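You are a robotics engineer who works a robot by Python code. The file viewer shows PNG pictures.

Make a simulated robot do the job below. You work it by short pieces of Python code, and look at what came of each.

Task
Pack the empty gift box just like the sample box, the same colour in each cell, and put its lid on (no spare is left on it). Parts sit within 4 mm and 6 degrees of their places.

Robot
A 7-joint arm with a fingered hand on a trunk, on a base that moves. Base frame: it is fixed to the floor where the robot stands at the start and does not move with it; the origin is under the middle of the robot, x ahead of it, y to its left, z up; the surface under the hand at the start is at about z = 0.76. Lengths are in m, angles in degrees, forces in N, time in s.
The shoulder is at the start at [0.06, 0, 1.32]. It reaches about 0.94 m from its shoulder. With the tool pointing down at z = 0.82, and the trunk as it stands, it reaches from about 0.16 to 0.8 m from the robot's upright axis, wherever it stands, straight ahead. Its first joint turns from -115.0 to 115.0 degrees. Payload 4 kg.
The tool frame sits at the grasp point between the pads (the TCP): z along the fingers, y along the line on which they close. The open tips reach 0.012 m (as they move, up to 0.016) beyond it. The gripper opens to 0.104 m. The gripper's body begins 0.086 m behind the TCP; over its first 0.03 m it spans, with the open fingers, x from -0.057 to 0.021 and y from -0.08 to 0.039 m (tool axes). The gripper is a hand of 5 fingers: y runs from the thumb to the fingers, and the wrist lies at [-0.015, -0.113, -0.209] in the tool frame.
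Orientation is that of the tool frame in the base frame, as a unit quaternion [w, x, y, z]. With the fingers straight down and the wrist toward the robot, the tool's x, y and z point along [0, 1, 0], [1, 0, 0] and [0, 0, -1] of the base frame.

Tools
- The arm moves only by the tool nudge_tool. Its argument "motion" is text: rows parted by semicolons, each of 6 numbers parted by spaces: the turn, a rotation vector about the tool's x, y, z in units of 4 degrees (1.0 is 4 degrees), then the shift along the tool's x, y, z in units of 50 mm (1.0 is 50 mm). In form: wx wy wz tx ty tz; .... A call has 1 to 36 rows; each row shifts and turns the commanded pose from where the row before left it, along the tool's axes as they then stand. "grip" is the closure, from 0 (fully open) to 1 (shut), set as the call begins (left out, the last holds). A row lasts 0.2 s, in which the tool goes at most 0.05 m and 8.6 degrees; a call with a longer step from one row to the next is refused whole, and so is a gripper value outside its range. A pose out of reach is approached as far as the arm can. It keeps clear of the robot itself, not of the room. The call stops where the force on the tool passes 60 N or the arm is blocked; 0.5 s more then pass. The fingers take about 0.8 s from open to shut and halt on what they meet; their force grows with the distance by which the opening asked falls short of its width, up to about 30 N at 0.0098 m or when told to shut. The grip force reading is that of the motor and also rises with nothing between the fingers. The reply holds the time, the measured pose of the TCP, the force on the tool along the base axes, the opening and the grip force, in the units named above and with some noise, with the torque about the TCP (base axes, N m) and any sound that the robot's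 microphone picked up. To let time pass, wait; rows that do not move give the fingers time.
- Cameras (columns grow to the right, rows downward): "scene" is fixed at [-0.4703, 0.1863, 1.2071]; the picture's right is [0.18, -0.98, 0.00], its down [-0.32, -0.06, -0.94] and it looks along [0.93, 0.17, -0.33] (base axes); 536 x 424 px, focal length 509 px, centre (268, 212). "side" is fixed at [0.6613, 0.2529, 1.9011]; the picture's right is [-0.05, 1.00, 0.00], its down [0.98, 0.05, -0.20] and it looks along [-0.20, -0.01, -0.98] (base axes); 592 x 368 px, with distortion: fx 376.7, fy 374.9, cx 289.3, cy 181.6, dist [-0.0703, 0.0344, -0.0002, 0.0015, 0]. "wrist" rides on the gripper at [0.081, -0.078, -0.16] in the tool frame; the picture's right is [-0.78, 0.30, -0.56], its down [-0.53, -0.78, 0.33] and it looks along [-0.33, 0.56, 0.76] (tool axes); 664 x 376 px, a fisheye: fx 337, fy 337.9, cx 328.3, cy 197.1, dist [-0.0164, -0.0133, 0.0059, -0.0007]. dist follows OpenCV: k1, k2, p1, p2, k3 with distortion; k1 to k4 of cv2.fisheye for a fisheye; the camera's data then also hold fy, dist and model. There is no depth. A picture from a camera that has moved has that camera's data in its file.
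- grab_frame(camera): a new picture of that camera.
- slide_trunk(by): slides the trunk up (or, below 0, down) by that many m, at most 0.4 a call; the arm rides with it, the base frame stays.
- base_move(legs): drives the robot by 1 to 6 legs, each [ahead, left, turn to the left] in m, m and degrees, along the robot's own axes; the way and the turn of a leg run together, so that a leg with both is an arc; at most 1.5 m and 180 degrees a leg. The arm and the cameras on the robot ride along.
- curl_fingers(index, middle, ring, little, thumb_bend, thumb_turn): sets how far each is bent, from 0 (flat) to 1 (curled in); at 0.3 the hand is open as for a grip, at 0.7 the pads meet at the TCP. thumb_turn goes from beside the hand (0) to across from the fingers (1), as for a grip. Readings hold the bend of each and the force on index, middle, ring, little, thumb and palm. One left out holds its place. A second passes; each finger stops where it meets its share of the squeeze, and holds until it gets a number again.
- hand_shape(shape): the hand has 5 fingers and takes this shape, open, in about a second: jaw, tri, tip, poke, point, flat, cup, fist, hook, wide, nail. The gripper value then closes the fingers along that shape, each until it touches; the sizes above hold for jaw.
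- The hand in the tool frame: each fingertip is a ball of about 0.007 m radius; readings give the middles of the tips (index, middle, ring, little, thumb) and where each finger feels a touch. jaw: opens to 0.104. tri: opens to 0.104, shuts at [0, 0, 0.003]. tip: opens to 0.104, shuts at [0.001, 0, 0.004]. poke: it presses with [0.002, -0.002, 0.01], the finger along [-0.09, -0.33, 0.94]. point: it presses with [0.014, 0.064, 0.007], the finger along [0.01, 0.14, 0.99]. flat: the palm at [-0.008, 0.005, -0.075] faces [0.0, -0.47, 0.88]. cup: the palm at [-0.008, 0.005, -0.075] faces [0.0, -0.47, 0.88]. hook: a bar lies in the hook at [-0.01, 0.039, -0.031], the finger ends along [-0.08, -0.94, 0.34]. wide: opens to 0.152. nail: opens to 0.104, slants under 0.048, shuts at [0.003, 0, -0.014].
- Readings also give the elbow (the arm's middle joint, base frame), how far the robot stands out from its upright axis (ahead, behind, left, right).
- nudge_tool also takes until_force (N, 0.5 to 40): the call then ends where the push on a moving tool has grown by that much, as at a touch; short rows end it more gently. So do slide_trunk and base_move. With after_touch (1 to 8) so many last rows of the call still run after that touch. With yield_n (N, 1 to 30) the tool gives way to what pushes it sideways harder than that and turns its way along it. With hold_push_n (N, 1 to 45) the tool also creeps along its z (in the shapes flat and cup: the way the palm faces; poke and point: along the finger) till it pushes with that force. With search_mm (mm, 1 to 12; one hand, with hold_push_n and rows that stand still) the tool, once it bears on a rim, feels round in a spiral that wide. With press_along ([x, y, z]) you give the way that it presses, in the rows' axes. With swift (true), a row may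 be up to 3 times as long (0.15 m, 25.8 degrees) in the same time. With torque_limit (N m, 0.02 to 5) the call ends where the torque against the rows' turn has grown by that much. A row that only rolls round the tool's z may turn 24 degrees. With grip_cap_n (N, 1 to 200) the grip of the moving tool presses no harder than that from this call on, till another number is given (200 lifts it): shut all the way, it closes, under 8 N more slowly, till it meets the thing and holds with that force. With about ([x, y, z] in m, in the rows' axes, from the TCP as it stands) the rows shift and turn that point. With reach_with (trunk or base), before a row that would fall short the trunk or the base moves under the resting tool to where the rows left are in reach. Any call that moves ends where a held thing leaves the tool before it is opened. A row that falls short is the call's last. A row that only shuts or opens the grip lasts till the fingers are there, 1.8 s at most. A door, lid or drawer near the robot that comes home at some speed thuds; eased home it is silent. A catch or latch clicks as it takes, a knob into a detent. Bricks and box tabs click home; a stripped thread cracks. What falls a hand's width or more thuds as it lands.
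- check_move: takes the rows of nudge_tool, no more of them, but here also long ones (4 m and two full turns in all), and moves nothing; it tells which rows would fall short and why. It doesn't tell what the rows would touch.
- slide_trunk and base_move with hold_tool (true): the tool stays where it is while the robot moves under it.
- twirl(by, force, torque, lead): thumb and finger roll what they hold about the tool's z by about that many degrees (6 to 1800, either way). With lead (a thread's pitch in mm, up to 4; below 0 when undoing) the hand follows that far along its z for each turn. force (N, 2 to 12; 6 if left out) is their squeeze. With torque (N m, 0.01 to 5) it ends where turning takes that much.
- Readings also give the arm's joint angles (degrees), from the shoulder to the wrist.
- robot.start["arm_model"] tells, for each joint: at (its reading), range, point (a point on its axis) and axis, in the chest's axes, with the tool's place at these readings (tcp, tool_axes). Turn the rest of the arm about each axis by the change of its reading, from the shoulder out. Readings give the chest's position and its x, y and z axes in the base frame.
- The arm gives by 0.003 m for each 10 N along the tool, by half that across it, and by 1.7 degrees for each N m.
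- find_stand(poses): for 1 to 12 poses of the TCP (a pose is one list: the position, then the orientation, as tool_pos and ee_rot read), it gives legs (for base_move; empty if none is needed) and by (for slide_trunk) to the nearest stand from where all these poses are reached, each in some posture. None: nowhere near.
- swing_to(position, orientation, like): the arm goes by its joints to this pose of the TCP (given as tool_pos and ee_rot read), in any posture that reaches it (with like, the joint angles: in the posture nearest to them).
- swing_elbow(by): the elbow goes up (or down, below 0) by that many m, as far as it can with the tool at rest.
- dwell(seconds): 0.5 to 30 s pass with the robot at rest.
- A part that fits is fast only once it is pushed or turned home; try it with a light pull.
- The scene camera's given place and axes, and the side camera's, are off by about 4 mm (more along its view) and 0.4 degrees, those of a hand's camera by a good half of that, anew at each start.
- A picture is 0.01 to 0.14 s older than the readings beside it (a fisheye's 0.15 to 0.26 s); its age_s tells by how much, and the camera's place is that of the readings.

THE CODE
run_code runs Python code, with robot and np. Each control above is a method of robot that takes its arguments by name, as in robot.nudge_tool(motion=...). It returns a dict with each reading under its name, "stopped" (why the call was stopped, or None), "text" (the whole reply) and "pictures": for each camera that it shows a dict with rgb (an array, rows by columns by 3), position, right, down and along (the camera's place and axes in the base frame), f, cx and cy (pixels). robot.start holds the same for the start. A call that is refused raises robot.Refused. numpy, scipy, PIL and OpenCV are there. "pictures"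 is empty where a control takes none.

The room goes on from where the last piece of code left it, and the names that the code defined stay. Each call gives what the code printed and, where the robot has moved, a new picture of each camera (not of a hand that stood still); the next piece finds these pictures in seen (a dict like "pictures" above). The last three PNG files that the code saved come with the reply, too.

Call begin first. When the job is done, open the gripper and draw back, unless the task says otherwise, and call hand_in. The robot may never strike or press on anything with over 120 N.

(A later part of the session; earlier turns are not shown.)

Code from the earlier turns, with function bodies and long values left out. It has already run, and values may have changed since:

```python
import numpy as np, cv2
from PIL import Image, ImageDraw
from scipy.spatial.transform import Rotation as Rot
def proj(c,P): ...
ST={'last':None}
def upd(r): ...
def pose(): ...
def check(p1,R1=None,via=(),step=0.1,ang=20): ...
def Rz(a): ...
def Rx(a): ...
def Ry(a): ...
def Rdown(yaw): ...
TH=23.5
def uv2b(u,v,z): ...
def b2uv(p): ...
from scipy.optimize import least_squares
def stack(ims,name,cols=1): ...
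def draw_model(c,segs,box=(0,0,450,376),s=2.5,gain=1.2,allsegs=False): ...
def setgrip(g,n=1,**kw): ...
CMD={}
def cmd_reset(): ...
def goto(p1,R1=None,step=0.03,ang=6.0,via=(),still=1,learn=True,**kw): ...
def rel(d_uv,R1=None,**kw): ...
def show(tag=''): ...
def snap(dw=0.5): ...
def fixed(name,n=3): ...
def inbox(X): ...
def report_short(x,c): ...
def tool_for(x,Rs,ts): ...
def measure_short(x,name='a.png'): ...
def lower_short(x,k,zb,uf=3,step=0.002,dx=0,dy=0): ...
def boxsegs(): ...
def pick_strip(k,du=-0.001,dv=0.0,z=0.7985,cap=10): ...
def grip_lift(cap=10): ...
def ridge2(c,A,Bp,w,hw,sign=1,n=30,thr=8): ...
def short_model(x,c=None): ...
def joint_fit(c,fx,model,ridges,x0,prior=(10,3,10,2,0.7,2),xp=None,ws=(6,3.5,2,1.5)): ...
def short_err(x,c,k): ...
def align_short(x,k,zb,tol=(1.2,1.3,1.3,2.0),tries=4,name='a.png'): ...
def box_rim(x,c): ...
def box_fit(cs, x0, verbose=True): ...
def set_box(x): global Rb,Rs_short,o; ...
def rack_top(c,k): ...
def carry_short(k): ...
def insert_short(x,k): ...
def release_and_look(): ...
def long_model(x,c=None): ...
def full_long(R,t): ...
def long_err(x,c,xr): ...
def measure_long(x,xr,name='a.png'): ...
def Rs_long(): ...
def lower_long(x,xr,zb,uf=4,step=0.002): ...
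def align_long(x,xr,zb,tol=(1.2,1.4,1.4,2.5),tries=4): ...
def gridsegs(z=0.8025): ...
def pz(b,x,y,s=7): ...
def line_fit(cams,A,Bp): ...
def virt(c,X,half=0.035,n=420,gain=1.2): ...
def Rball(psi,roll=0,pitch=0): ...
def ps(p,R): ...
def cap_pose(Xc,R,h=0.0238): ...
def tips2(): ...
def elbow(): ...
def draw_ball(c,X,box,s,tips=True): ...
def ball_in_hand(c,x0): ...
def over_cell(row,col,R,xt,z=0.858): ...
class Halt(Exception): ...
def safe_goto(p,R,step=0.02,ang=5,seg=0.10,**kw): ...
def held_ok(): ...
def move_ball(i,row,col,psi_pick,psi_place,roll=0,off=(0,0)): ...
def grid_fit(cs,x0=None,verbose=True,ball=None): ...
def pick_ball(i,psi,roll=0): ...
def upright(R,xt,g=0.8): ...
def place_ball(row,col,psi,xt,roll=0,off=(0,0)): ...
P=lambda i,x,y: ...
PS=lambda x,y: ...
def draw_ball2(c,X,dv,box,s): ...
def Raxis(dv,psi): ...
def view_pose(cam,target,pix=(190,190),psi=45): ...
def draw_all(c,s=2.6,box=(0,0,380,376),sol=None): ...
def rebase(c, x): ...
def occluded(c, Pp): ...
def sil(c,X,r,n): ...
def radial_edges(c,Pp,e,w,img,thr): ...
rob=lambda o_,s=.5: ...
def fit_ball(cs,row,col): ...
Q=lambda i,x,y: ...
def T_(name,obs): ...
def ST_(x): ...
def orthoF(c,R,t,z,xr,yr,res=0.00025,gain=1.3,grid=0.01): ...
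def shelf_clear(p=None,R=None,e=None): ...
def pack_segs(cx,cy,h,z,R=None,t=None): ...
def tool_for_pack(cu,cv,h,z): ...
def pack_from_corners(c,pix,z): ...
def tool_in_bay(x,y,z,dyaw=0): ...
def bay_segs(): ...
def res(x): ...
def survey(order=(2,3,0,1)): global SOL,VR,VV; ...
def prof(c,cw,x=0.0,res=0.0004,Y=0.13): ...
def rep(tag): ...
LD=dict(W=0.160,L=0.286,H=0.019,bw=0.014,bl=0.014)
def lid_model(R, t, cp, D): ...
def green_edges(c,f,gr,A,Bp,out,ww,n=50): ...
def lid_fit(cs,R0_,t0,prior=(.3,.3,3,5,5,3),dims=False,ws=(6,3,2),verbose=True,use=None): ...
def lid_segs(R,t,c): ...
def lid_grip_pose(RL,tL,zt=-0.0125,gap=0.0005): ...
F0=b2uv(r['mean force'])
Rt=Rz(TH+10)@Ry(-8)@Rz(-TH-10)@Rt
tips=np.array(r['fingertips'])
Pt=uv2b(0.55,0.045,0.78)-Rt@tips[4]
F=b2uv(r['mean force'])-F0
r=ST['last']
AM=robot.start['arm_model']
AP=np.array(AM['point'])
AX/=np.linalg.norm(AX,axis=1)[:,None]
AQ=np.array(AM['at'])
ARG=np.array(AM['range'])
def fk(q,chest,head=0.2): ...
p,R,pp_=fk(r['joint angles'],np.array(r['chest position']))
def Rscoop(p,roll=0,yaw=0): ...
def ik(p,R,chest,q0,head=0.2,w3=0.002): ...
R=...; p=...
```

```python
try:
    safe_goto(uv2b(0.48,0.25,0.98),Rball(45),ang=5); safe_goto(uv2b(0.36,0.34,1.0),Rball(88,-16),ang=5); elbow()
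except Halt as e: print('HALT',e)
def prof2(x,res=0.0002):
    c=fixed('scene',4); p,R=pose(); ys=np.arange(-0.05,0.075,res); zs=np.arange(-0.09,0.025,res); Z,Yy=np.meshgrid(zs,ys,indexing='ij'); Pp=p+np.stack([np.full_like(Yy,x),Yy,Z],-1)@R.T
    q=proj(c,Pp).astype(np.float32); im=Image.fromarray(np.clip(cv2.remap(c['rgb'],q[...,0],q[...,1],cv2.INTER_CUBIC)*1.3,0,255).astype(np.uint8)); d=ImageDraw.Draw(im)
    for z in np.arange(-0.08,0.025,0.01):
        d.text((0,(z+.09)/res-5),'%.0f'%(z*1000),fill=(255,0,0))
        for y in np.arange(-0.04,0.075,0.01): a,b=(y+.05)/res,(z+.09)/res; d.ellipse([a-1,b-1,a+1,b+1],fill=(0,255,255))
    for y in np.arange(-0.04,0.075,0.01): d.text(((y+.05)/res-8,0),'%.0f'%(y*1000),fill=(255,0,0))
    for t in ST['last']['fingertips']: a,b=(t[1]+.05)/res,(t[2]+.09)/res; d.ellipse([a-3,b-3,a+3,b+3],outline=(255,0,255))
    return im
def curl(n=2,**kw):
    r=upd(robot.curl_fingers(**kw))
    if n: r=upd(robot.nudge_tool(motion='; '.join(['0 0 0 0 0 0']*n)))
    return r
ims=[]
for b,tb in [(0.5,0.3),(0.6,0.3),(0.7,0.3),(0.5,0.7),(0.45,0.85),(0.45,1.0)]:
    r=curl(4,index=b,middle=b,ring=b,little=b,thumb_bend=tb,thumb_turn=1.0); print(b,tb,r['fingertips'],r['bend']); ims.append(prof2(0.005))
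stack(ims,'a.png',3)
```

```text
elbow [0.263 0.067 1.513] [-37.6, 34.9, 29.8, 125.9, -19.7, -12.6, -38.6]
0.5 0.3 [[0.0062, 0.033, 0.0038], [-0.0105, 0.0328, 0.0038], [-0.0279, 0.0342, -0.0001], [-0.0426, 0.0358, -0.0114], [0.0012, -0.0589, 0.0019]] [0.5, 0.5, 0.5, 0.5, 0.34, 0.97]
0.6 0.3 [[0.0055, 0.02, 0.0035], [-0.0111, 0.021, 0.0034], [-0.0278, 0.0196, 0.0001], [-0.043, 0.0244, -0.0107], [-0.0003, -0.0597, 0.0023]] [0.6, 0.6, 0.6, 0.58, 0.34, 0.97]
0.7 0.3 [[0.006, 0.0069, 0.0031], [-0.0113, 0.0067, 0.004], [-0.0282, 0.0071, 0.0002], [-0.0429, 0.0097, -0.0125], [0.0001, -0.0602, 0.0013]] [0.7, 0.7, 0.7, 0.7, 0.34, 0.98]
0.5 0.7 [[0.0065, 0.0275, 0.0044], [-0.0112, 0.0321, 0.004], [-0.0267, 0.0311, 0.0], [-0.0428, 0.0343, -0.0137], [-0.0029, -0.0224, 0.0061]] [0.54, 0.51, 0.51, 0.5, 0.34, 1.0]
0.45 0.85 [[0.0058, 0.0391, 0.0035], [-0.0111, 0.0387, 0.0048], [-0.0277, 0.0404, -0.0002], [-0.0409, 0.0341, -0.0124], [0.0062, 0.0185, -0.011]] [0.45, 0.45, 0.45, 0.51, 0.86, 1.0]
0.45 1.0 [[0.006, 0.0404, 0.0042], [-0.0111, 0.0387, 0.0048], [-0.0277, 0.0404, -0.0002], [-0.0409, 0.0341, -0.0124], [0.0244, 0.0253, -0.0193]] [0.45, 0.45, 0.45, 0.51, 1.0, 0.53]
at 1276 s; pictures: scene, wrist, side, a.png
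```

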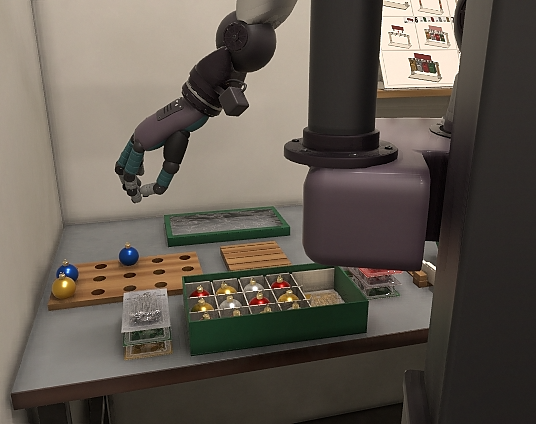

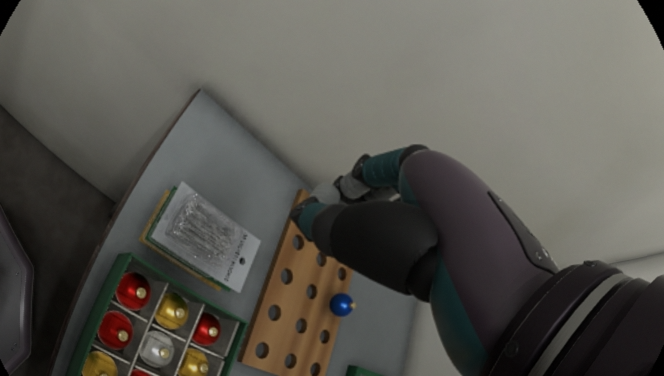

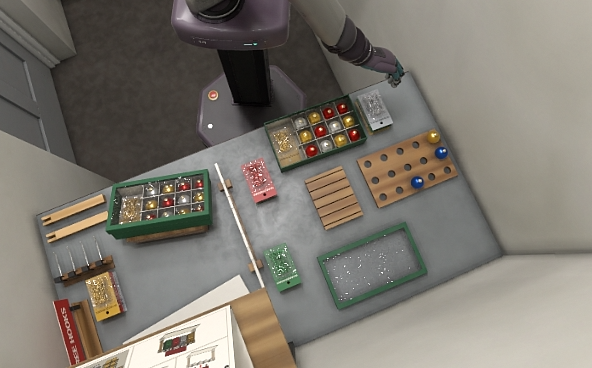

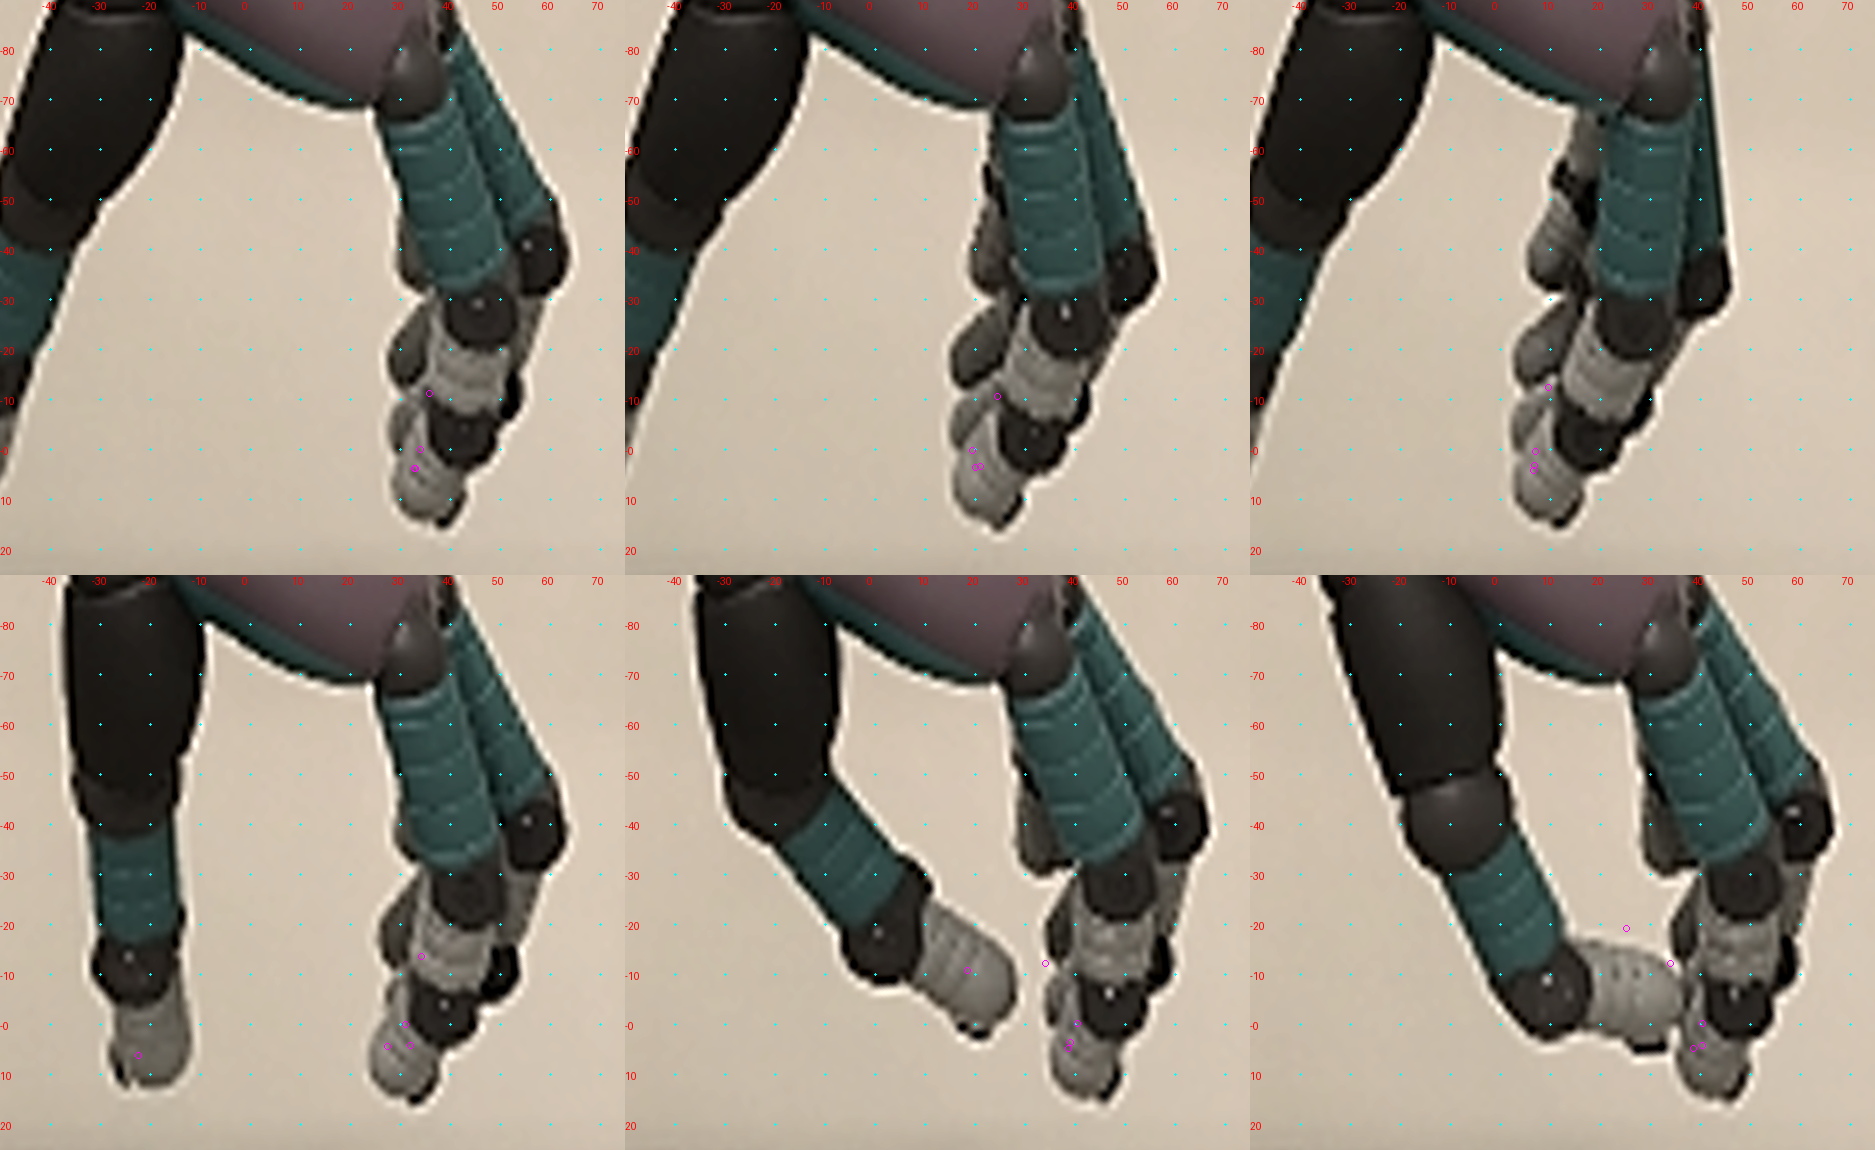

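```python
curl(4,index=0.65,middle=0.61,ring=0.6,little=0.6,thumb_bend=0.3,thumb_turn=1.0)
try:
    safe_goto(uv2b(0.52,0.22,1.0),Rball(88,0),ang=5)
    r=ST['last']; bu=b2uv(np.r_[r['robot x, y, heading'][:2],0]); d=Rz(TH)@np.array([0.15-bu[0],0.06-bu[1],0])
    r=upd(robot.base_move(legs=[[float(d[0]),float(d[1]),0]])); cmd_reset(); show('base'); print(b2uv(np.r_[r['robot x, y, heading'][:2],0]),r['chest position'])
    r=upd(robot.slide_trunk(by=round(1.27-r['chest position'][2],3))); cmd_reset(); show('trunk'); elbow()
    p1=uv2b(0.68,0.20,0.95); print(check(uv2b(0.72,0.2,0.88),Rscoop(30,-10),via=[(p1,Rscoop(15,0,-45))],step=0.03,ang=8))
except Halt as e: print('HALT',e)
```

```text
base uvz [658.8251 236.9464 998.4   ] F(uvz) [0.1 0.6 0.2] w 0.0581 gf 0.1 ff [0.0, 0.0, 0.1, 0.0, 0.1, 0.0] stop None
[0.1511 0.0587 0.    ] [0.116, 0.1172, 1.2265]
trunk uvz [ 660.3841  238.7765 1041.8   ] F(uvz) [-0.1  0.7  0. ] w 0.0581 gf 0.0 ff [0.0, 0.0, 0.1, 0.0, 0.0, 0.0] stop None
  elbow [ 0.483 -0.127  1.413] [7.1, 66.1, 62.7, 95.5, -30.3, 36.3, -58.9]
every row is in reach
fingertips at the last pose, as now bent (base frame): [[0.573, 0.46, 0.87], [0.561, 0.473, 0.87], [0.55, 0.485, 0.875], [0.536, 0.494, 0.886], [0.627, 0.49, 0.909]]
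at 1285 s; pictures: scene, wrist, side
```

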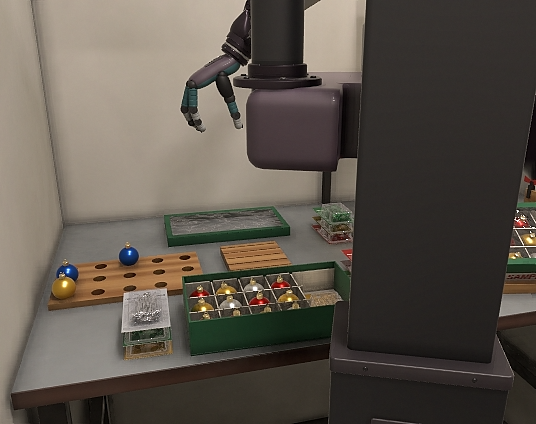

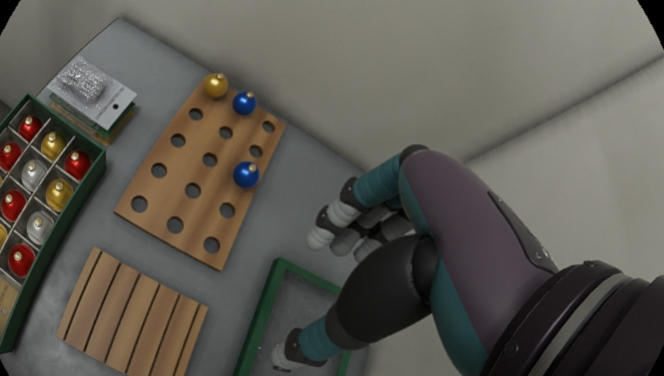

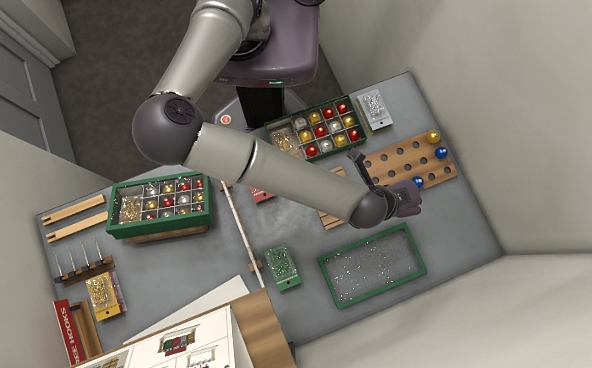

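```python
try:
    for p,R in [(uv2b(0.67,0.22,0.99),Rscoop(8,0,-65)),(uv2b(0.68,0.20,0.95),Rscoop(15,0,-45)),(uv2b(0.68,0.20,0.92),Rscoop(25,-3,-20)),(uv2b(0.68,0.20,0.88),Rscoop(30,-8))]:
        safe_goto(p,R,ang=5); elbow(); print(shelf_clear())
    show()
except Halt as e: print('HALT',e)
```

```text
elbow [ 0.515 -0.094  1.365] [-0.4, 74.1, 61.0, 83.0, -36.7, 55.4, -80.4]
0.21
  elbow [ 0.53  -0.075  1.346] [-5.3, 77.4, 57.6, 78.1, -43.9, 62.2, -95.8]
0.203
  elbow [ 0.534 -0.056  1.346] [-8.0, 77.5, 55.1, 83.3, -56.4, 58.8, -110.8]
0.203
  elbow [ 0.533 -0.069  1.322] [-5.8, 81.9, 53.9, 86.5, -66.2, 53.2, -129.0]
0.179
 uvz [679.6775 199.6371 881.9   ] F(uvz) [-0.2 -1.3  1. ] w 0.0581 gf 0.1 ff [0.0, 0.0, 0.0, 0.0, 0.0, 0.1] stop None
at 1292 s; pictures: scene, wrist, side
```

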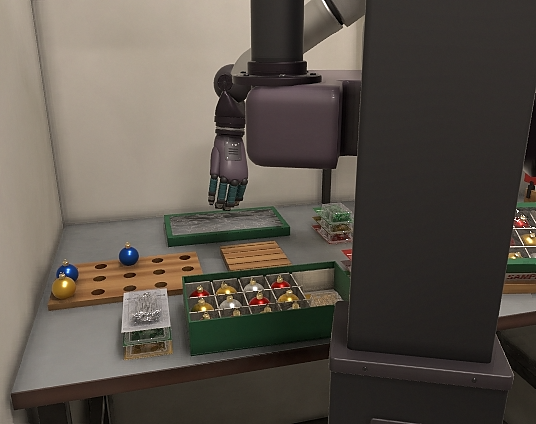

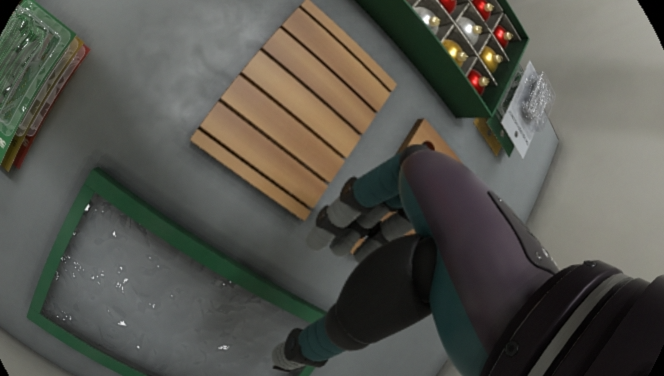

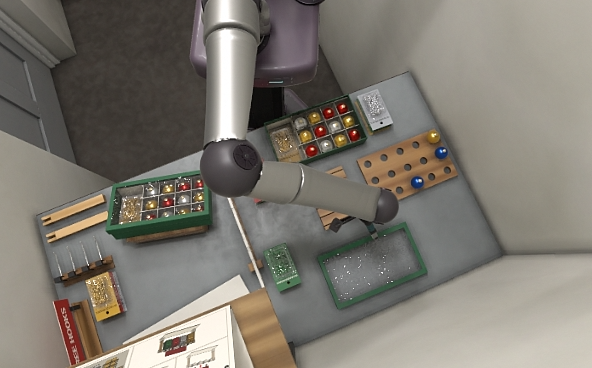

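```python
c=snap(); Sn=fixed('side'); RL,tL,_=lid_fit([c,Sn],Rz(TH),uv2b(0.808,0.195,0.7803),prior=(.01,.01,3,5,5,.01))
curl(2,index=0.65,middle=0.63)
TA=np.array([0.006,0.0135,0.0035]); print(ST['last']['fingertips'])
def tip_pose(u,v,z,R,T=None): return uv2b(u,v,z)-R@(TA if T is None else T)
def st(tag=''):
    r=ST['last']; p,R=pose(); tp=np.array(r['fingertips']); tl=[l for l in r['text'].split('\n') if l.startswith('touch')]
    print(tag,'index at',(b2uv(p+R@tp[0])*1000).round(1),'F',b2uv(r.get('mean force',r['wrist_force'])).round(1),'ff',r['finger forces'],'bend',r['bend'],tl[0] if tl else '',r['stopped'] or '')
un=b2uv(tL); u0=un[0]-LD['W']/2-0.0095; VA=un[1]-0.001
try:
    R=Rscoop(24,-12); safe_goto(tip_pose(u0-0.002,VA,0.81,R),R,step=0.012)
    r=goto(tip_pose(u0,VA,0.7712,R),R,step=0.002,until_force=2.5,still=2); st('down')
    if r['stopped']: raise Halt('touch')
    r=goto(tip_pose(u0+0.035,VA,0.7712,R),R,step=0.003,until_force=2.5,still=2); st('push')
    c=snap(); Sn=fixed('side'); RL,tL,_=lid_fit([c,Sn],RL,tL+Rz(TH)@np.array([0.032,0,0]),prior=(.01,.01,3,5,5,.01))
except Halt as e: print('HALT',e)
```

```text
lid at [810.5 190.5 780.3] rpy [ 0.   -0.    0.69]  [(0, 0, 19), (0, 4, 24), (0, 5, 50), (0, 6, 45), (1, 1, 50), (1, 4, 19), (1, 5, 50), (1, 6, 29), (1, 7, 50)] rms 0.47
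[[0.006, 0.0141, 0.0042], [-0.0111, 0.016, 0.0043], [-0.0269, 0.0209, 0.0002], [-0.0427, 0.0236, -0.0121], [-0.0005, -0.0586, 0.0024]]
down index at [721.7 188.  770.5] F [-0.2 -0.1  0.4] ff [0.1, 0.1, 0.0, 0.1, 0.0, 0.1] bend [0.64, 0.63, 0.6, 0.59, 0.34, 0.97]  
push index at [754.1 190.  768.3] F [ 0.1 -0.6  0.2] ff [0.0, 0.0, 0.0, 0.1, 0.0, 0.0] bend [0.64, 0.63, 0.6, 0.59, 0.34, 0.97]  
  lid at [842.1 190.1 780.3] rpy [ 0.   -0.   -0.24]  [(0, 1, 11), (0, 4, 19), (0, 5, 34), (0, 6, 19), (1, 1, 50), (1, 4, 24), (1, 5, 50), (1, 6, 12), (1, 7, 49)] rms 0.51
at 1304 s; pictures: scene, wrist, side
```

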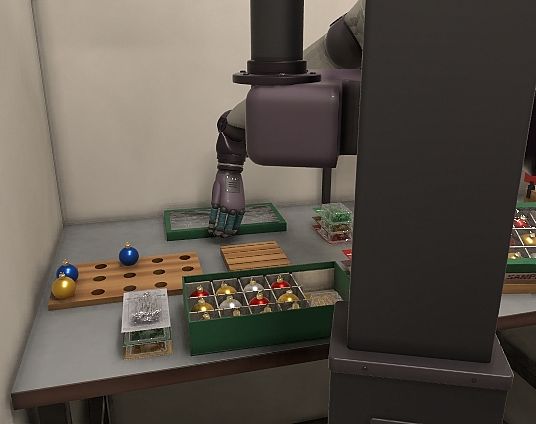

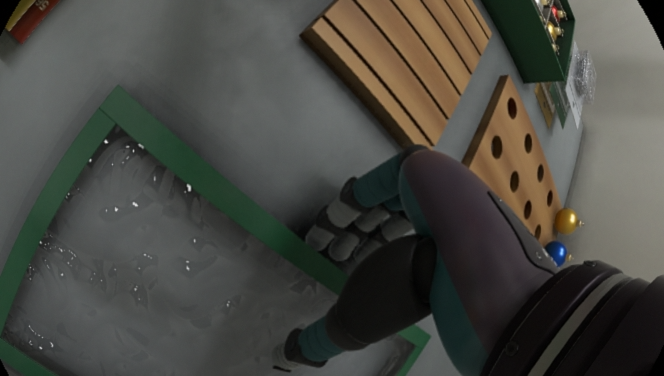

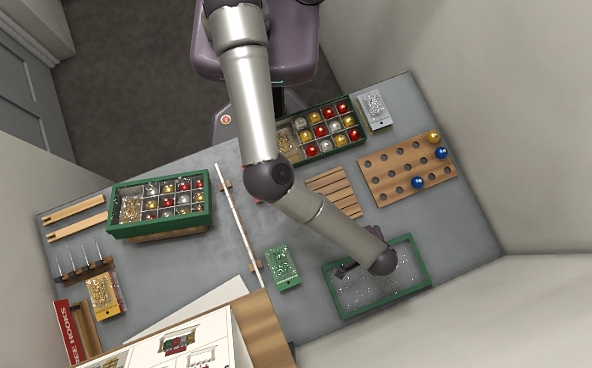

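```python
try:
    R=Rscoop(30,-12); print(check(tip_pose(0.80,VA,0.7715,R),R,step=0.01).split('\n')[0])
    r=goto(tip_pose(0.768,VA,0.7718,R),R,step=0.003,ang=1.5,until_force=2.5,still=2); st('push')
    if not r['stopped']:
        r=goto(tip_pose(0.800,VA,0.7718,R),R,step=0.001,until_force=2.5,still=2); st('wall')
    r=upd(robot.dwell(seconds=1)); st(); elbow(); print(shelf_clear())
    c=snap(0); Sn=fixed('side'); ui=b2uv(c['p']+c['R']@TA)[0]; RL,tL,_=lid_fit([c,Sn],RL,uv2b(ui+0.087,0.190,0.7803),prior=(.01,.01,3,5,5,.01))
except Halt as e: print('HALT',e)
```

```text
every row is in reach
push index at [767.4 189.4 770.5] F [-0.1  0.1 -0.2] ff [0.1, 0.1, 0.1, 0.0, 0.0, 0.0] bend [0.64, 0.63, 0.6, 0.59, 0.34, 0.97]  
STOPPED: stopped in row 16: the force on the tool changed by as much as was asked; the commanded pose now lies on the row's line, as far along as the tool got
wall index at [777.3 189.1 768. ] F [-2.2  0.9 -0.2] ff [2.4, 0.0, 0.1, 0.0, 0.0, 0.0] bend [0.64, 0.63, 0.6, 0.59, 0.34, 0.97] touch: [[0.007, 0.0108, 0.0075], -, -, -, -] stopped in row 16: the force on the tool changed by as much as was asked; the commanded pose now lies on the row's line, as far along as the tool got
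 index at [777.3 187.2 767.4] F [-2.6  0.7 -0.4] ff [2.7, 0.0, 0.0, 0.0, 0.0, 0.0] bend [0.64, 0.63, 0.6, 0.59, 0.34, 0.97] touch: [[0.007, 0.0089, 0.0073], -, -, -, -] 
  elbow [ 0.548 -0.018  1.202] [-14.5, 101.3, 56.4, 47.7, -60.6, 58.6, -156.5]
0.141
  lid at [863.1 190.1 780.3] rpy [ 0.   -0.    1.45]  [(0, 0, 6), (0, 1, 13), (0, 4, 20), (0, 5, 38), (0, 6, 24), (1, 0, 50), (1, 1, 50), (1, 4, 22), (1, 5, 50), (1, 7, 48)] rms 0.48
at 1310 s; pictures: scene, wrist, side
```

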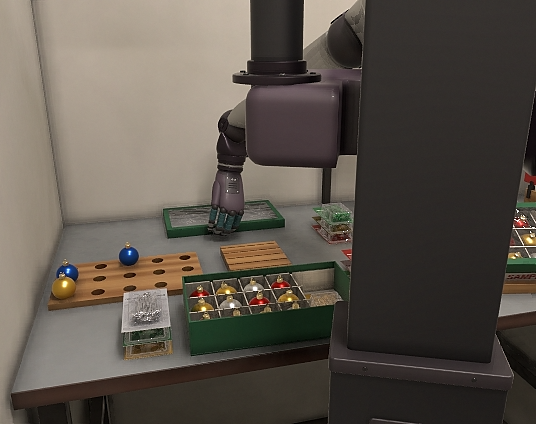

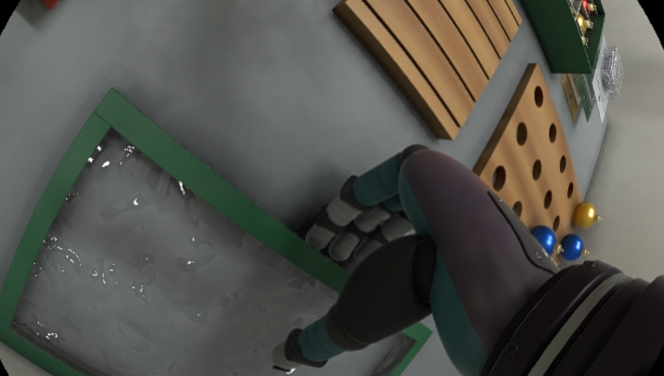

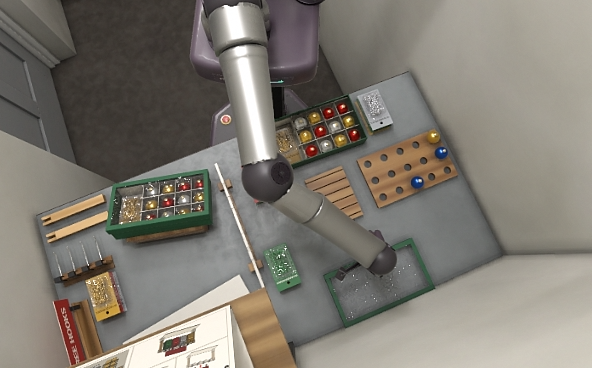

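```python
UW=0.9434; YW=1.45; ZT=0.7605
def lid_pose_at(phi):
    # lid pivoting in the corner of wall and table; returns R, middle of the top face
    R=Rz(TH+YW)@Ry(phi); s,c_=np.sin(np.radians(phi)),np.cos(np.radians(phi)); FB=uv2b(UW,VLID,ZT)+Rz(TH+YW)@np.array([-LD['H']*s,0,0])
    return R,FB+R@np.array([-LD['W']/2,0,LD['H']])
VLID=0.190+0.08*np.sin(np.radians(YW))
def in_lid(X,phi): R,t=lid_pose_at(phi); return R.T@(X-t)+[LD['W']/2,0,LD['H']]   # inboard of the near face, left, above the rim
def from_lid(x,phi): R,t=lid_pose_at(phi); return t+R@(np.array(x)-[LD['W']/2,0,LD['H']])
cmd_reset(); A=in_lid(CMD['p']+CMD['R']@TA,0); print(A*1000); A0=A.copy(); phi=0; pch=30
def arc_step(dphi,dp,ftar=3.0):
    global phi,pch,A
    f=ST['last']['finger forces'][0]; A[0]+=np.clip(0.4*(ftar-f),-1,1)/1000
    phi+=dphi; pch+=dp; A[2]-=0.0065*np.radians(dphi+dp); R=Rscoop(pch,-12)
    r=goto(from_lid(A,phi)-R@TA,R,step=0.002,ang=1,still=1,learn=False); st('phi %.0f'%phi); return r
for k in range(3):
    r=arc_step(2,1)
    if r['stopped'] or r['finger forces'][0]<0.5: break
c=snap(); Cn=fixed('scene'); Rl_,tl_,_=lid_fit([c,Cn],*lid_pose_at(phi),prior=(2,5,2,3,3,3))
```

```text
[-5.5268  0.3695  8.1979]
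phi 2 index at [777.4 188.6 772.6] F [-3.6  0.8 -0.8] ff [3.7, 0.0, 0.0, 0.1, 0.0, 0.0] bend [0.64, 0.63, 0.6, 0.59, 0.34, 0.97] touch: [[0.0065, 0.0105, 0.0066], -, -, -, -] 
phi 4 index at [776.6 187.9 780. ] F [-3.2  0.4 -0.1] ff [3.3, 0.0, 0.1, 0.1, 0.1, 0.0] bend [0.64, 0.63, 0.6, 0.59, 0.34, 0.97] touch: [[0.0075, 0.0097, 0.0064], -, -, -, -] 
phi 6 index at [777.4 188.2 785.8] F [-3.   1.3 -0.4] ff [3.2, 0.0, 0.1, 0.0, 0.0, 0.1] bend [0.64, 0.63, 0.6, 0.59, 0.34, 0.97] touch: [[0.0065, 0.0102, 0.0071], -, -, -, -] 
  lid at [864.4 190.6 789.9] rpy [0.4  5.38 1.65]  [(0, 0, 13), (0, 1, 15), (0, 4, 22), (0, 5, 50), (0, 6, 26), (1, 1, 27), (1, 4, 39), (1, 5, 50), (1, 6, 33)] rms 0.43
at 1314 s; pictures: scene, wrist, side
```

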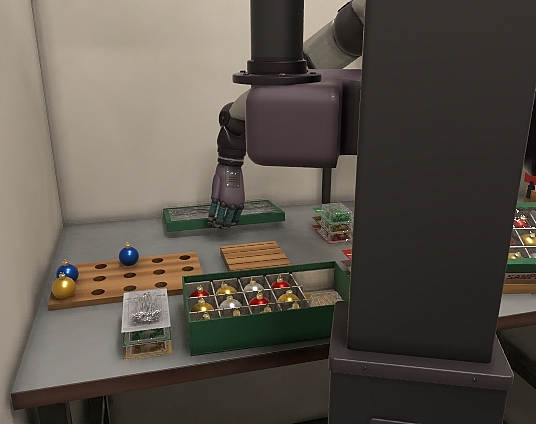

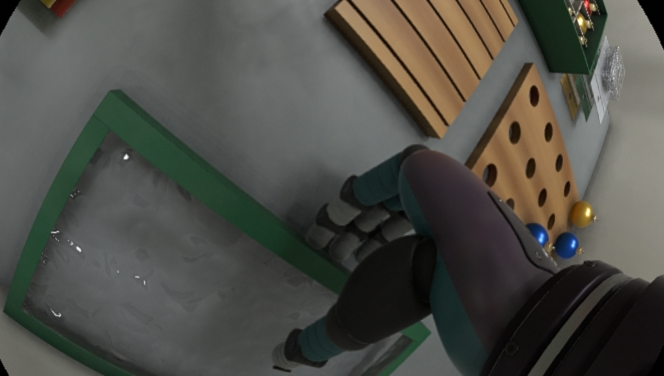

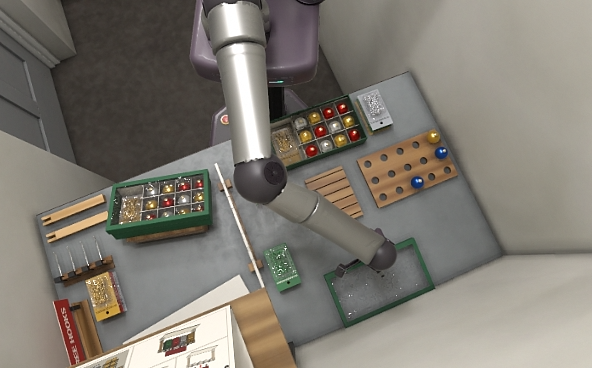

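```python
for k in range(7):
    r=arc_step(3,1.5)
    if r['stopped'] or r['finger forces'][0]<0.5: break
c=snap(); Cn=fixed('scene'); Rl_,tl_,_=lid_fit([c,Cn],*lid_pose_at(phi),prior=(2,5,2,3,3,3)); elbow()
def tips_in_lid(c,Rl_,tl_): return np.array([Rl_.T@(c['p']+c['R']@t-tl_)+[LD['W']/2,0,LD['H']] for t in np.array(ST['last']['fingertips'])])*1000
print(tips_in_lid(c,Rl_,tl_).round(1),A*1000)
stack([draw_model(c,lid_segs(Rl_,tl_,c),(0,50,440,376),2.3),draw_model(Cn,lid_segs(Rl_,tl_,Cn),(150,140,310,260),6)],'a.png',2)
```

```text
phi 9 index at [776.8 186.2 794.4] F [-3.1  0.7  0.5] ff [3.0, 0.1, 0.1, 0.0, 0.0, 0.0] bend [0.64, 0.63, 0.6, 0.59, 0.34, 0.97] touch: [[0.008, 0.0107, 0.0084], -, -, -, -] 
phi 12 index at [777.5 187.4 800.5] F [-3.4 -0.5  0.3] ff [3.3, 0.0, 0.1, 0.0, 0.0, 0.1] bend [0.64, 0.63, 0.6, 0.59, 0.34, 0.97] touch: [[0.0088, 0.013, 0.0108], -, -, -, -] 
phi 15 index at [779.1 187.5 807.3] F [-2.5  0.2  0.4] ff [3.1, 0.0, 0.1, 0.0, 0.0, 0.0] bend [0.62, 0.63, 0.6, 0.59, 0.34, 0.97] touch: [[0.0097, 0.0166, 0.0106], -, -, -, -] 
phi 18 index at [779.7 187.4 815.2] F [-1.9  0.4  0.5] ff [2.6, 0.0, 0.0, 0.0, 0.0, 0.0] bend [0.61, 0.63, 0.6, 0.59, 0.34, 0.97] touch: [[0.0105, 0.0168, 0.0117], -, -, -, -] 
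phi 21 index at [780.3 187.4 821. ] F [-3.7  1.   0.9] ff [3.8, 0.0, 0.1, 0.1, 0.1, 0.1] bend [0.58, 0.63, 0.6, 0.59, 0.34, 0.97] touch: [[0.0107, 0.0205, 0.0136], -, -, -, -] 
phi 24 index at [782.1 188.  826.4] F [-3.   1.1  0.2] ff [3.5, 0.0, 0.0, 0.0, 0.0, 0.0] bend [0.57, 0.63, 0.6, 0.59, 0.34, 0.97] touch: [[0.0121, 0.0226, 0.0137], -, -, -, -] 
phi 27 index at [784.3 187.4 833.7] F [-2.5  1.1  0.8] ff [3.5, 0.0, 0.0, 0.1, 0.0, 0.2] bend [0.58, 0.63, 0.6, 0.59, 0.34, 0.97] touch: [[0.0116, 0.0212, 0.0128], -, -, -, -] 
  lid at [868.9 190.  813.4] rpy [-0.62 24.08  1.22]  [(0, 0, 19), (0, 1, 40), (0, 4, 24), (0, 5, 49), (0, 6, 34), (1, 5, 12)] rms 0.34
  elbow [ 0.546 -0.052  1.28 ] [-8.4, 88.0, 51.7, 70.1, -69.4, 44.1, -140.6]
[[ -5.4  -0.3   3.1]
 [ -8.3  17.7  10.2]
 [-16.6  32.6   8.9]
 [-31.5  45.7  12.7]
 [ 20.6   4.5  78.5]] [-6.3268  0.3695  3.6033]
at 1325 s; pictures: scene, wrist, side
```

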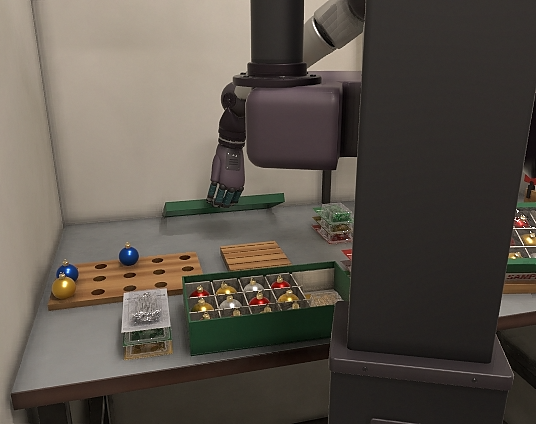

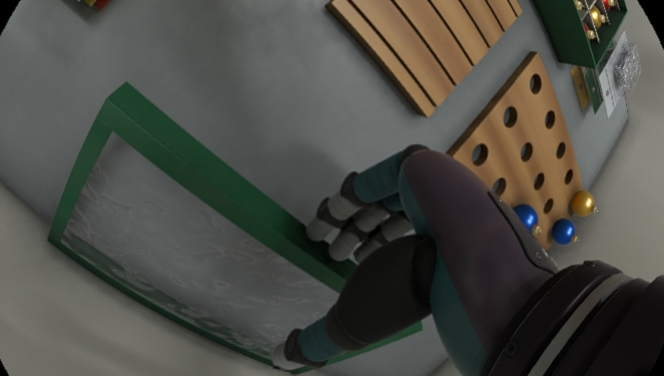

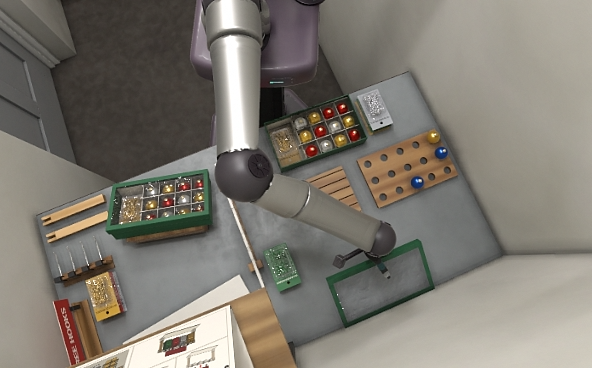

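```python
tp=np.array(ST['last']['fingertips']); print(tp); TA=tp[0].copy(); XA=CMD['p']+CMD['R']@TA; XAm=c['p']+c['R']@TA
yb=lambda b:0.0069+(0.7-b)*0.1305
for pn in (43.5,50):
  for rho in (-12,0,15,28,36):
    R=Rscoop(pn,rho); out=[]
    for T,b in ((np.array([-0.011,0,0.004]),0.47),(np.array([-0.028,0,0.0]),0.47),(np.array([-0.043,0.002,-0.012]),0.47)):
        T=T+[0,yb(b),0]; out.append(((Rl_.T@(XAm+R@(T-TA)-tl_)+[LD['W']/2,0,LD['H']])*1000).round(1))
    print(pn,rho,*out)
R=Rscoop(46,34); print(check(XA-R@TA,R,step=0.01,ang=3).split('\n')[0])
```

```text
[[ 0.0078  0.0208  0.006 ]
 [-0.0111  0.016   0.0043]
 [-0.0269  0.0209  0.0002]
 [-0.0427  0.0236 -0.0121]
 [-0.0005 -0.0586  0.0024]]
43.5 -12 [-16.6  18.2  -9.2] [-23.2  34.   -6.1] [-37.5  46.4  -2. ]
43.5 0 [-13.   19.  -10.7] [-16.4  36.   -8.8] [-28.   51.2  -5.8]
43.5 15 [ -8.5  18.8 -12.6] [ -7.6  36.2 -12.5] [-15.2  53.9 -11. ]
43.5 28 [ -4.7  17.6 -14.2] [ -0.2  34.4 -15.6] [ -3.9  53.4 -15.7]
43.5 36 [ -2.5  16.4 -15.1] [  4.   32.4 -17.4] [  2.8  51.7 -18.5]
50 -12 [-15.1  18.2 -10.5] [-22.   34.1  -8.1] [-36.6  46.5  -5.7]
50 0 [-11.4  18.9 -11.5] [-14.9  36.  -10.1] [-26.7  51.2  -8.4]
50 15 [ -6.6  18.8 -12.9] [ -5.8  36.2 -12.7] [-13.4  53.9 -12.1]
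50 28 [ -2.7  17.6 -14. ] [  1.9  34.4 -14.9] [ -1.7  53.3 -15.5]
50 36 [ -0.4  16.4 -14.7] [  6.4  32.4 -16.2] [  5.3  51.6 -17.6]
every row is in reach
at 1325 s; pictures: scene, wrist, side
```

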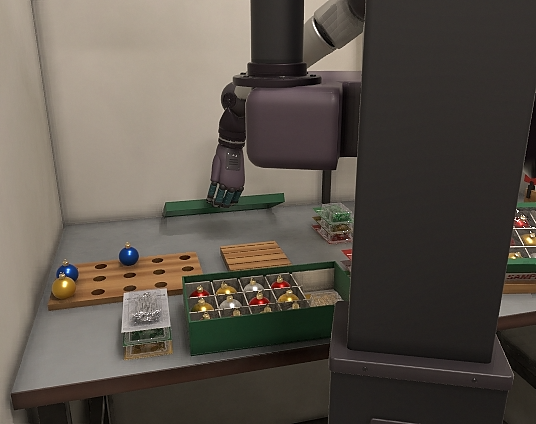

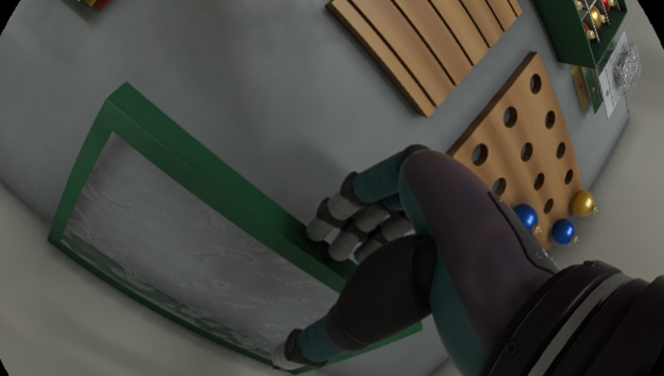

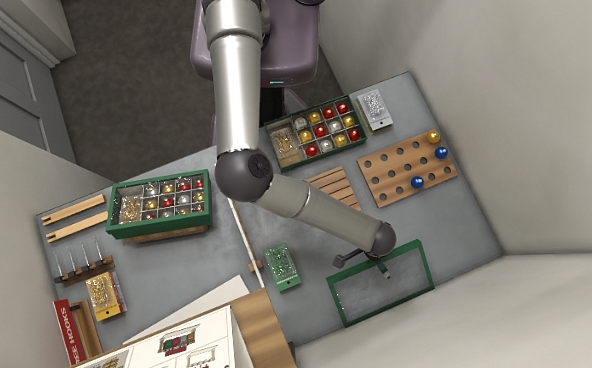

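```python
r=curl(1,middle=0.49,ring=0.49,little=0.49); st('opened')
rho=-12; e1=Rl_[:,0].copy()
def roll_step(drho,dp,ftar=2.8):
    global rho,pch
    r=ST['last']; T=np.array(r['fingertips'][0]); X=CMD['p']+CMD['R']@T+e1*np.clip(0.5*(ftar-r['finger forces'][0]),-0.7,1.2)/1000
    rho+=drho; pch+=dp; R=Rscoop(pch,rho); r=goto(X-R@T,R,step=0.002,ang=2,still=1,learn=False); st('rho %.0f'%rho); return r
for k in range(6):
    r=roll_step(8,0.5)
    if r['stopped'] or r['finger forces'][0]<0.5: break
c=snap(); Cn=fixed('scene'); Sn=fixed('side'); Rl_,tl_,_=lid_fit([c,Cn,Sn],Rl_,tl_,prior=(2,5,2,3,3,3)); elbow()
print(tips_in_lid(c,Rl_,tl_).round(1))
stack([draw_model(c,lid_segs(Rl_,tl_,c),(0,50,440,376),2.3),draw_model(Cn,lid_segs(Rl_,tl_,Cn),(150,140,310,260),6)],'a.png',2)
```

```text
opened index at [784.5 187.3 833.9] F [-3.4  0.8  0.8] ff [3.5, 0.0, 0.1, 0.0, 0.1, 0.0] bend [0.58, 0.49, 0.49, 0.49, 0.34, 0.97] touch: [[0.0116, 0.0223, 0.0131], -, -, -, -] 
rho -4 index at [784.2 186.1 834.7] F [-3.6  0.6  0.4] ff [3.0, 0.1, 0.1, 0.0, 0.0, 0.0] bend [0.57, 0.49, 0.49, 0.49, 0.34, 0.97] touch: [[0.012, 0.0229, 0.0138], -, -, -, -] 
rho 4 index at [785.1 187.8 835.2] F [-3.4  0.3  0.9] ff [3.3, 0.0, 0.0, 0.1, 0.1, 0.1] bend [0.57, 0.49, 0.49, 0.49, 0.34, 0.97] touch: [[0.0033, 0.0232, 0.0123], -, -, -, -] 
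rho 12 index at [784.3 187.7 834.4] F [-3.  -0.1  0.5] ff [3.0, 0.1, 0.0, 0.0, 0.0, 0.0] bend [0.57, 0.49, 0.49, 0.49, 0.34, 0.97] touch: [[0.0044, 0.0232, 0.0138], -, -, -, -] 
rho 20 index at [784.6 189.  834.8] F [-3.2  0.4  0.9] ff [2.9, 0.0, 0.0, 0.1, 0.0, 0.0] bend [0.57, 0.49, 0.49, 0.49, 0.34, 0.97] touch: [[0.0047, 0.023, 0.014], -, -, -, -] 
rho 28 index at [785.6 188.4 835.4] F [-2.7  1.   0.4] ff [2.7, 0.1, 0.0, 0.0, 0.0, 0.0] bend [0.57, 0.49, 0.49, 0.49, 0.34, 0.97] touch: [[0.0038, 0.0236, 0.0141], -, -, -, -] 
rho 36 index at [782.9 188.6 834.2] F [-2.2  0.2  0.7] ff [2.2, 0.2, 0.0, 0.0, 0.1, 0.0] bend [0.58, 0.49, 0.49, 0.49, 0.34, 0.97] touch: [[0.0042, 0.0227, 0.0126], -, -, -, -] 
  lid at [868.4 187.3 812.1] rpy [ 0.7  22.61  1.8 ]  [(0, 0, 13), (0, 4, 30), (0, 5, 50), (0, 6, 30), (2, 0, 50), (2, 1, 45), (2, 4, 32), (2, 5, 50), (2, 6, 42), (2, 7, 50)] rms 0.43
  elbow [0.538 0.138 1.236] [-40.3, 95.6, 36.2, 35.8, -67.9, 74.7, -104.5]
[[ -6.4   3.2   7.5]
 [ -1.7  19.8  -8.8]
 [  4.9  35.  -10.5]
 [  3.   54.7 -13.1]
 [ 24.9  11.2  80.7]]
at 1336 s; pictures: scene, wrist, side
```

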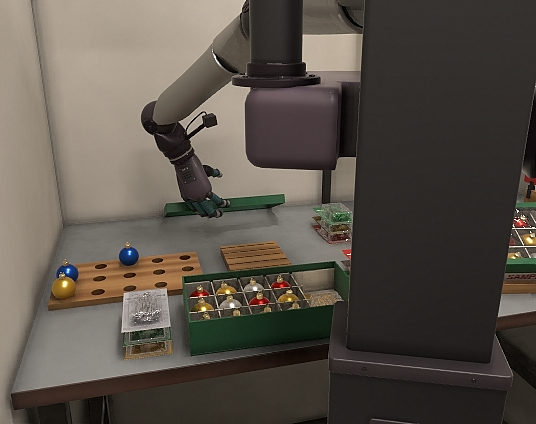

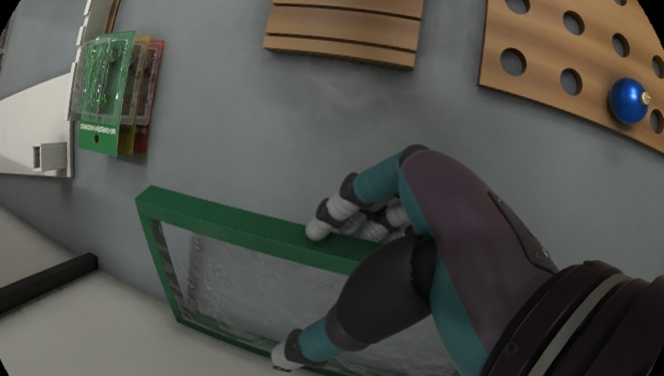

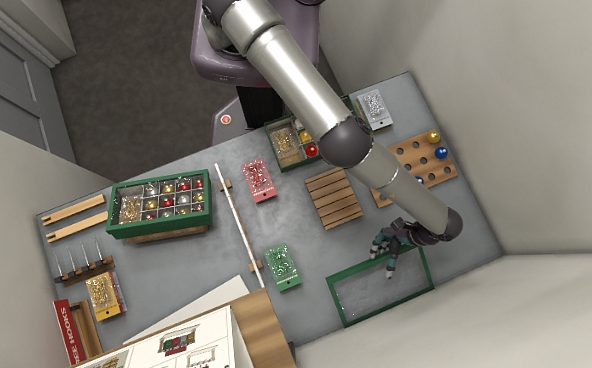

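```python
for b in (0.56,0.65):
    r=curl(2,middle=b-0.01,ring=b,little=b); st(b)
    c=snap(0); Sn=fixed('side',2); Rl_,tl_,_=lid_fit([c,Sn],Rl_@Ry(1.5),tl_+[0,0,0.002],prior=(2,5,2,3,3,4),ws=(9,5,3,2)); print(tips_in_lid(c,Rl_,tl_).round(1))
Cn=fixed('scene')
stack([draw_model(c,lid_segs(Rl_,tl_,c),(100,100,440,376),3),draw_model(Cn,lid_segs(Rl_,tl_,Cn),(150,140,310,260),6)],'a.png',2)
```

```text
0.56 index at [786.6 188.5 835.9] F [-3.5  0.3  1. ] ff [3.0, 0.9, 0.1, 0.0, 0.0, 0.0] bend [0.59, 0.52, 0.56, 0.54, 0.34, 0.97] touch: [[0.0051, 0.0224, 0.0126], [-0.01, 0.0248, 0.0028], -, -, -] 
  lid at [869.6 187.  813.8] rpy [ 0.91 23.78  1.84]  [(0, 0, 9), (0, 4, 28), (0, 5, 50), (0, 6, 30), (1, 0, 50), (1, 1, 46), (1, 4, 33), (1, 5, 50), (1, 6, 43), (1, 7, 50)] rms 0.39
[[-5.   3.1  6.3]
 [ 1.4 19.2 -7.7]
 [ 8.5 35.8 -6.9]
 [ 6.6 55.5 -9.9]
 [23.5 11.9 77.8]]
0.65 index at [788.4 188.2 838.7] F [-3.3 -0.4  1.1] ff [3.3, 0.0, 0.0, 1.8, 0.0, 0.1] bend [0.61, 0.54, 0.65, 0.65, 0.34, 0.97] touch: [[0.0044, 0.0153, 0.0101], -, -, [-0.0474, 0.0169, -0.0275], -] 
  lid at [871.4 187.2 817.4] rpy [ 0.81 26.48  1.8 ]  [(0, 4, 28), (0, 5, 50), (0, 6, 29), (1, 0, 50), (1, 1, 47), (1, 4, 35), (1, 5, 50), (1, 6, 43), (1, 7, 50)] rms 0.44
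[[ -3.4   3.2   1. ]
 [  4.5  17.7 -13.2]
 [ 14.5  34.6  -1.8]
 [ 13.2  54.4  -3. ]
 [ 20.6  11.1  71.1]]
at 1341 s; pictures: scene, wrist, side
```

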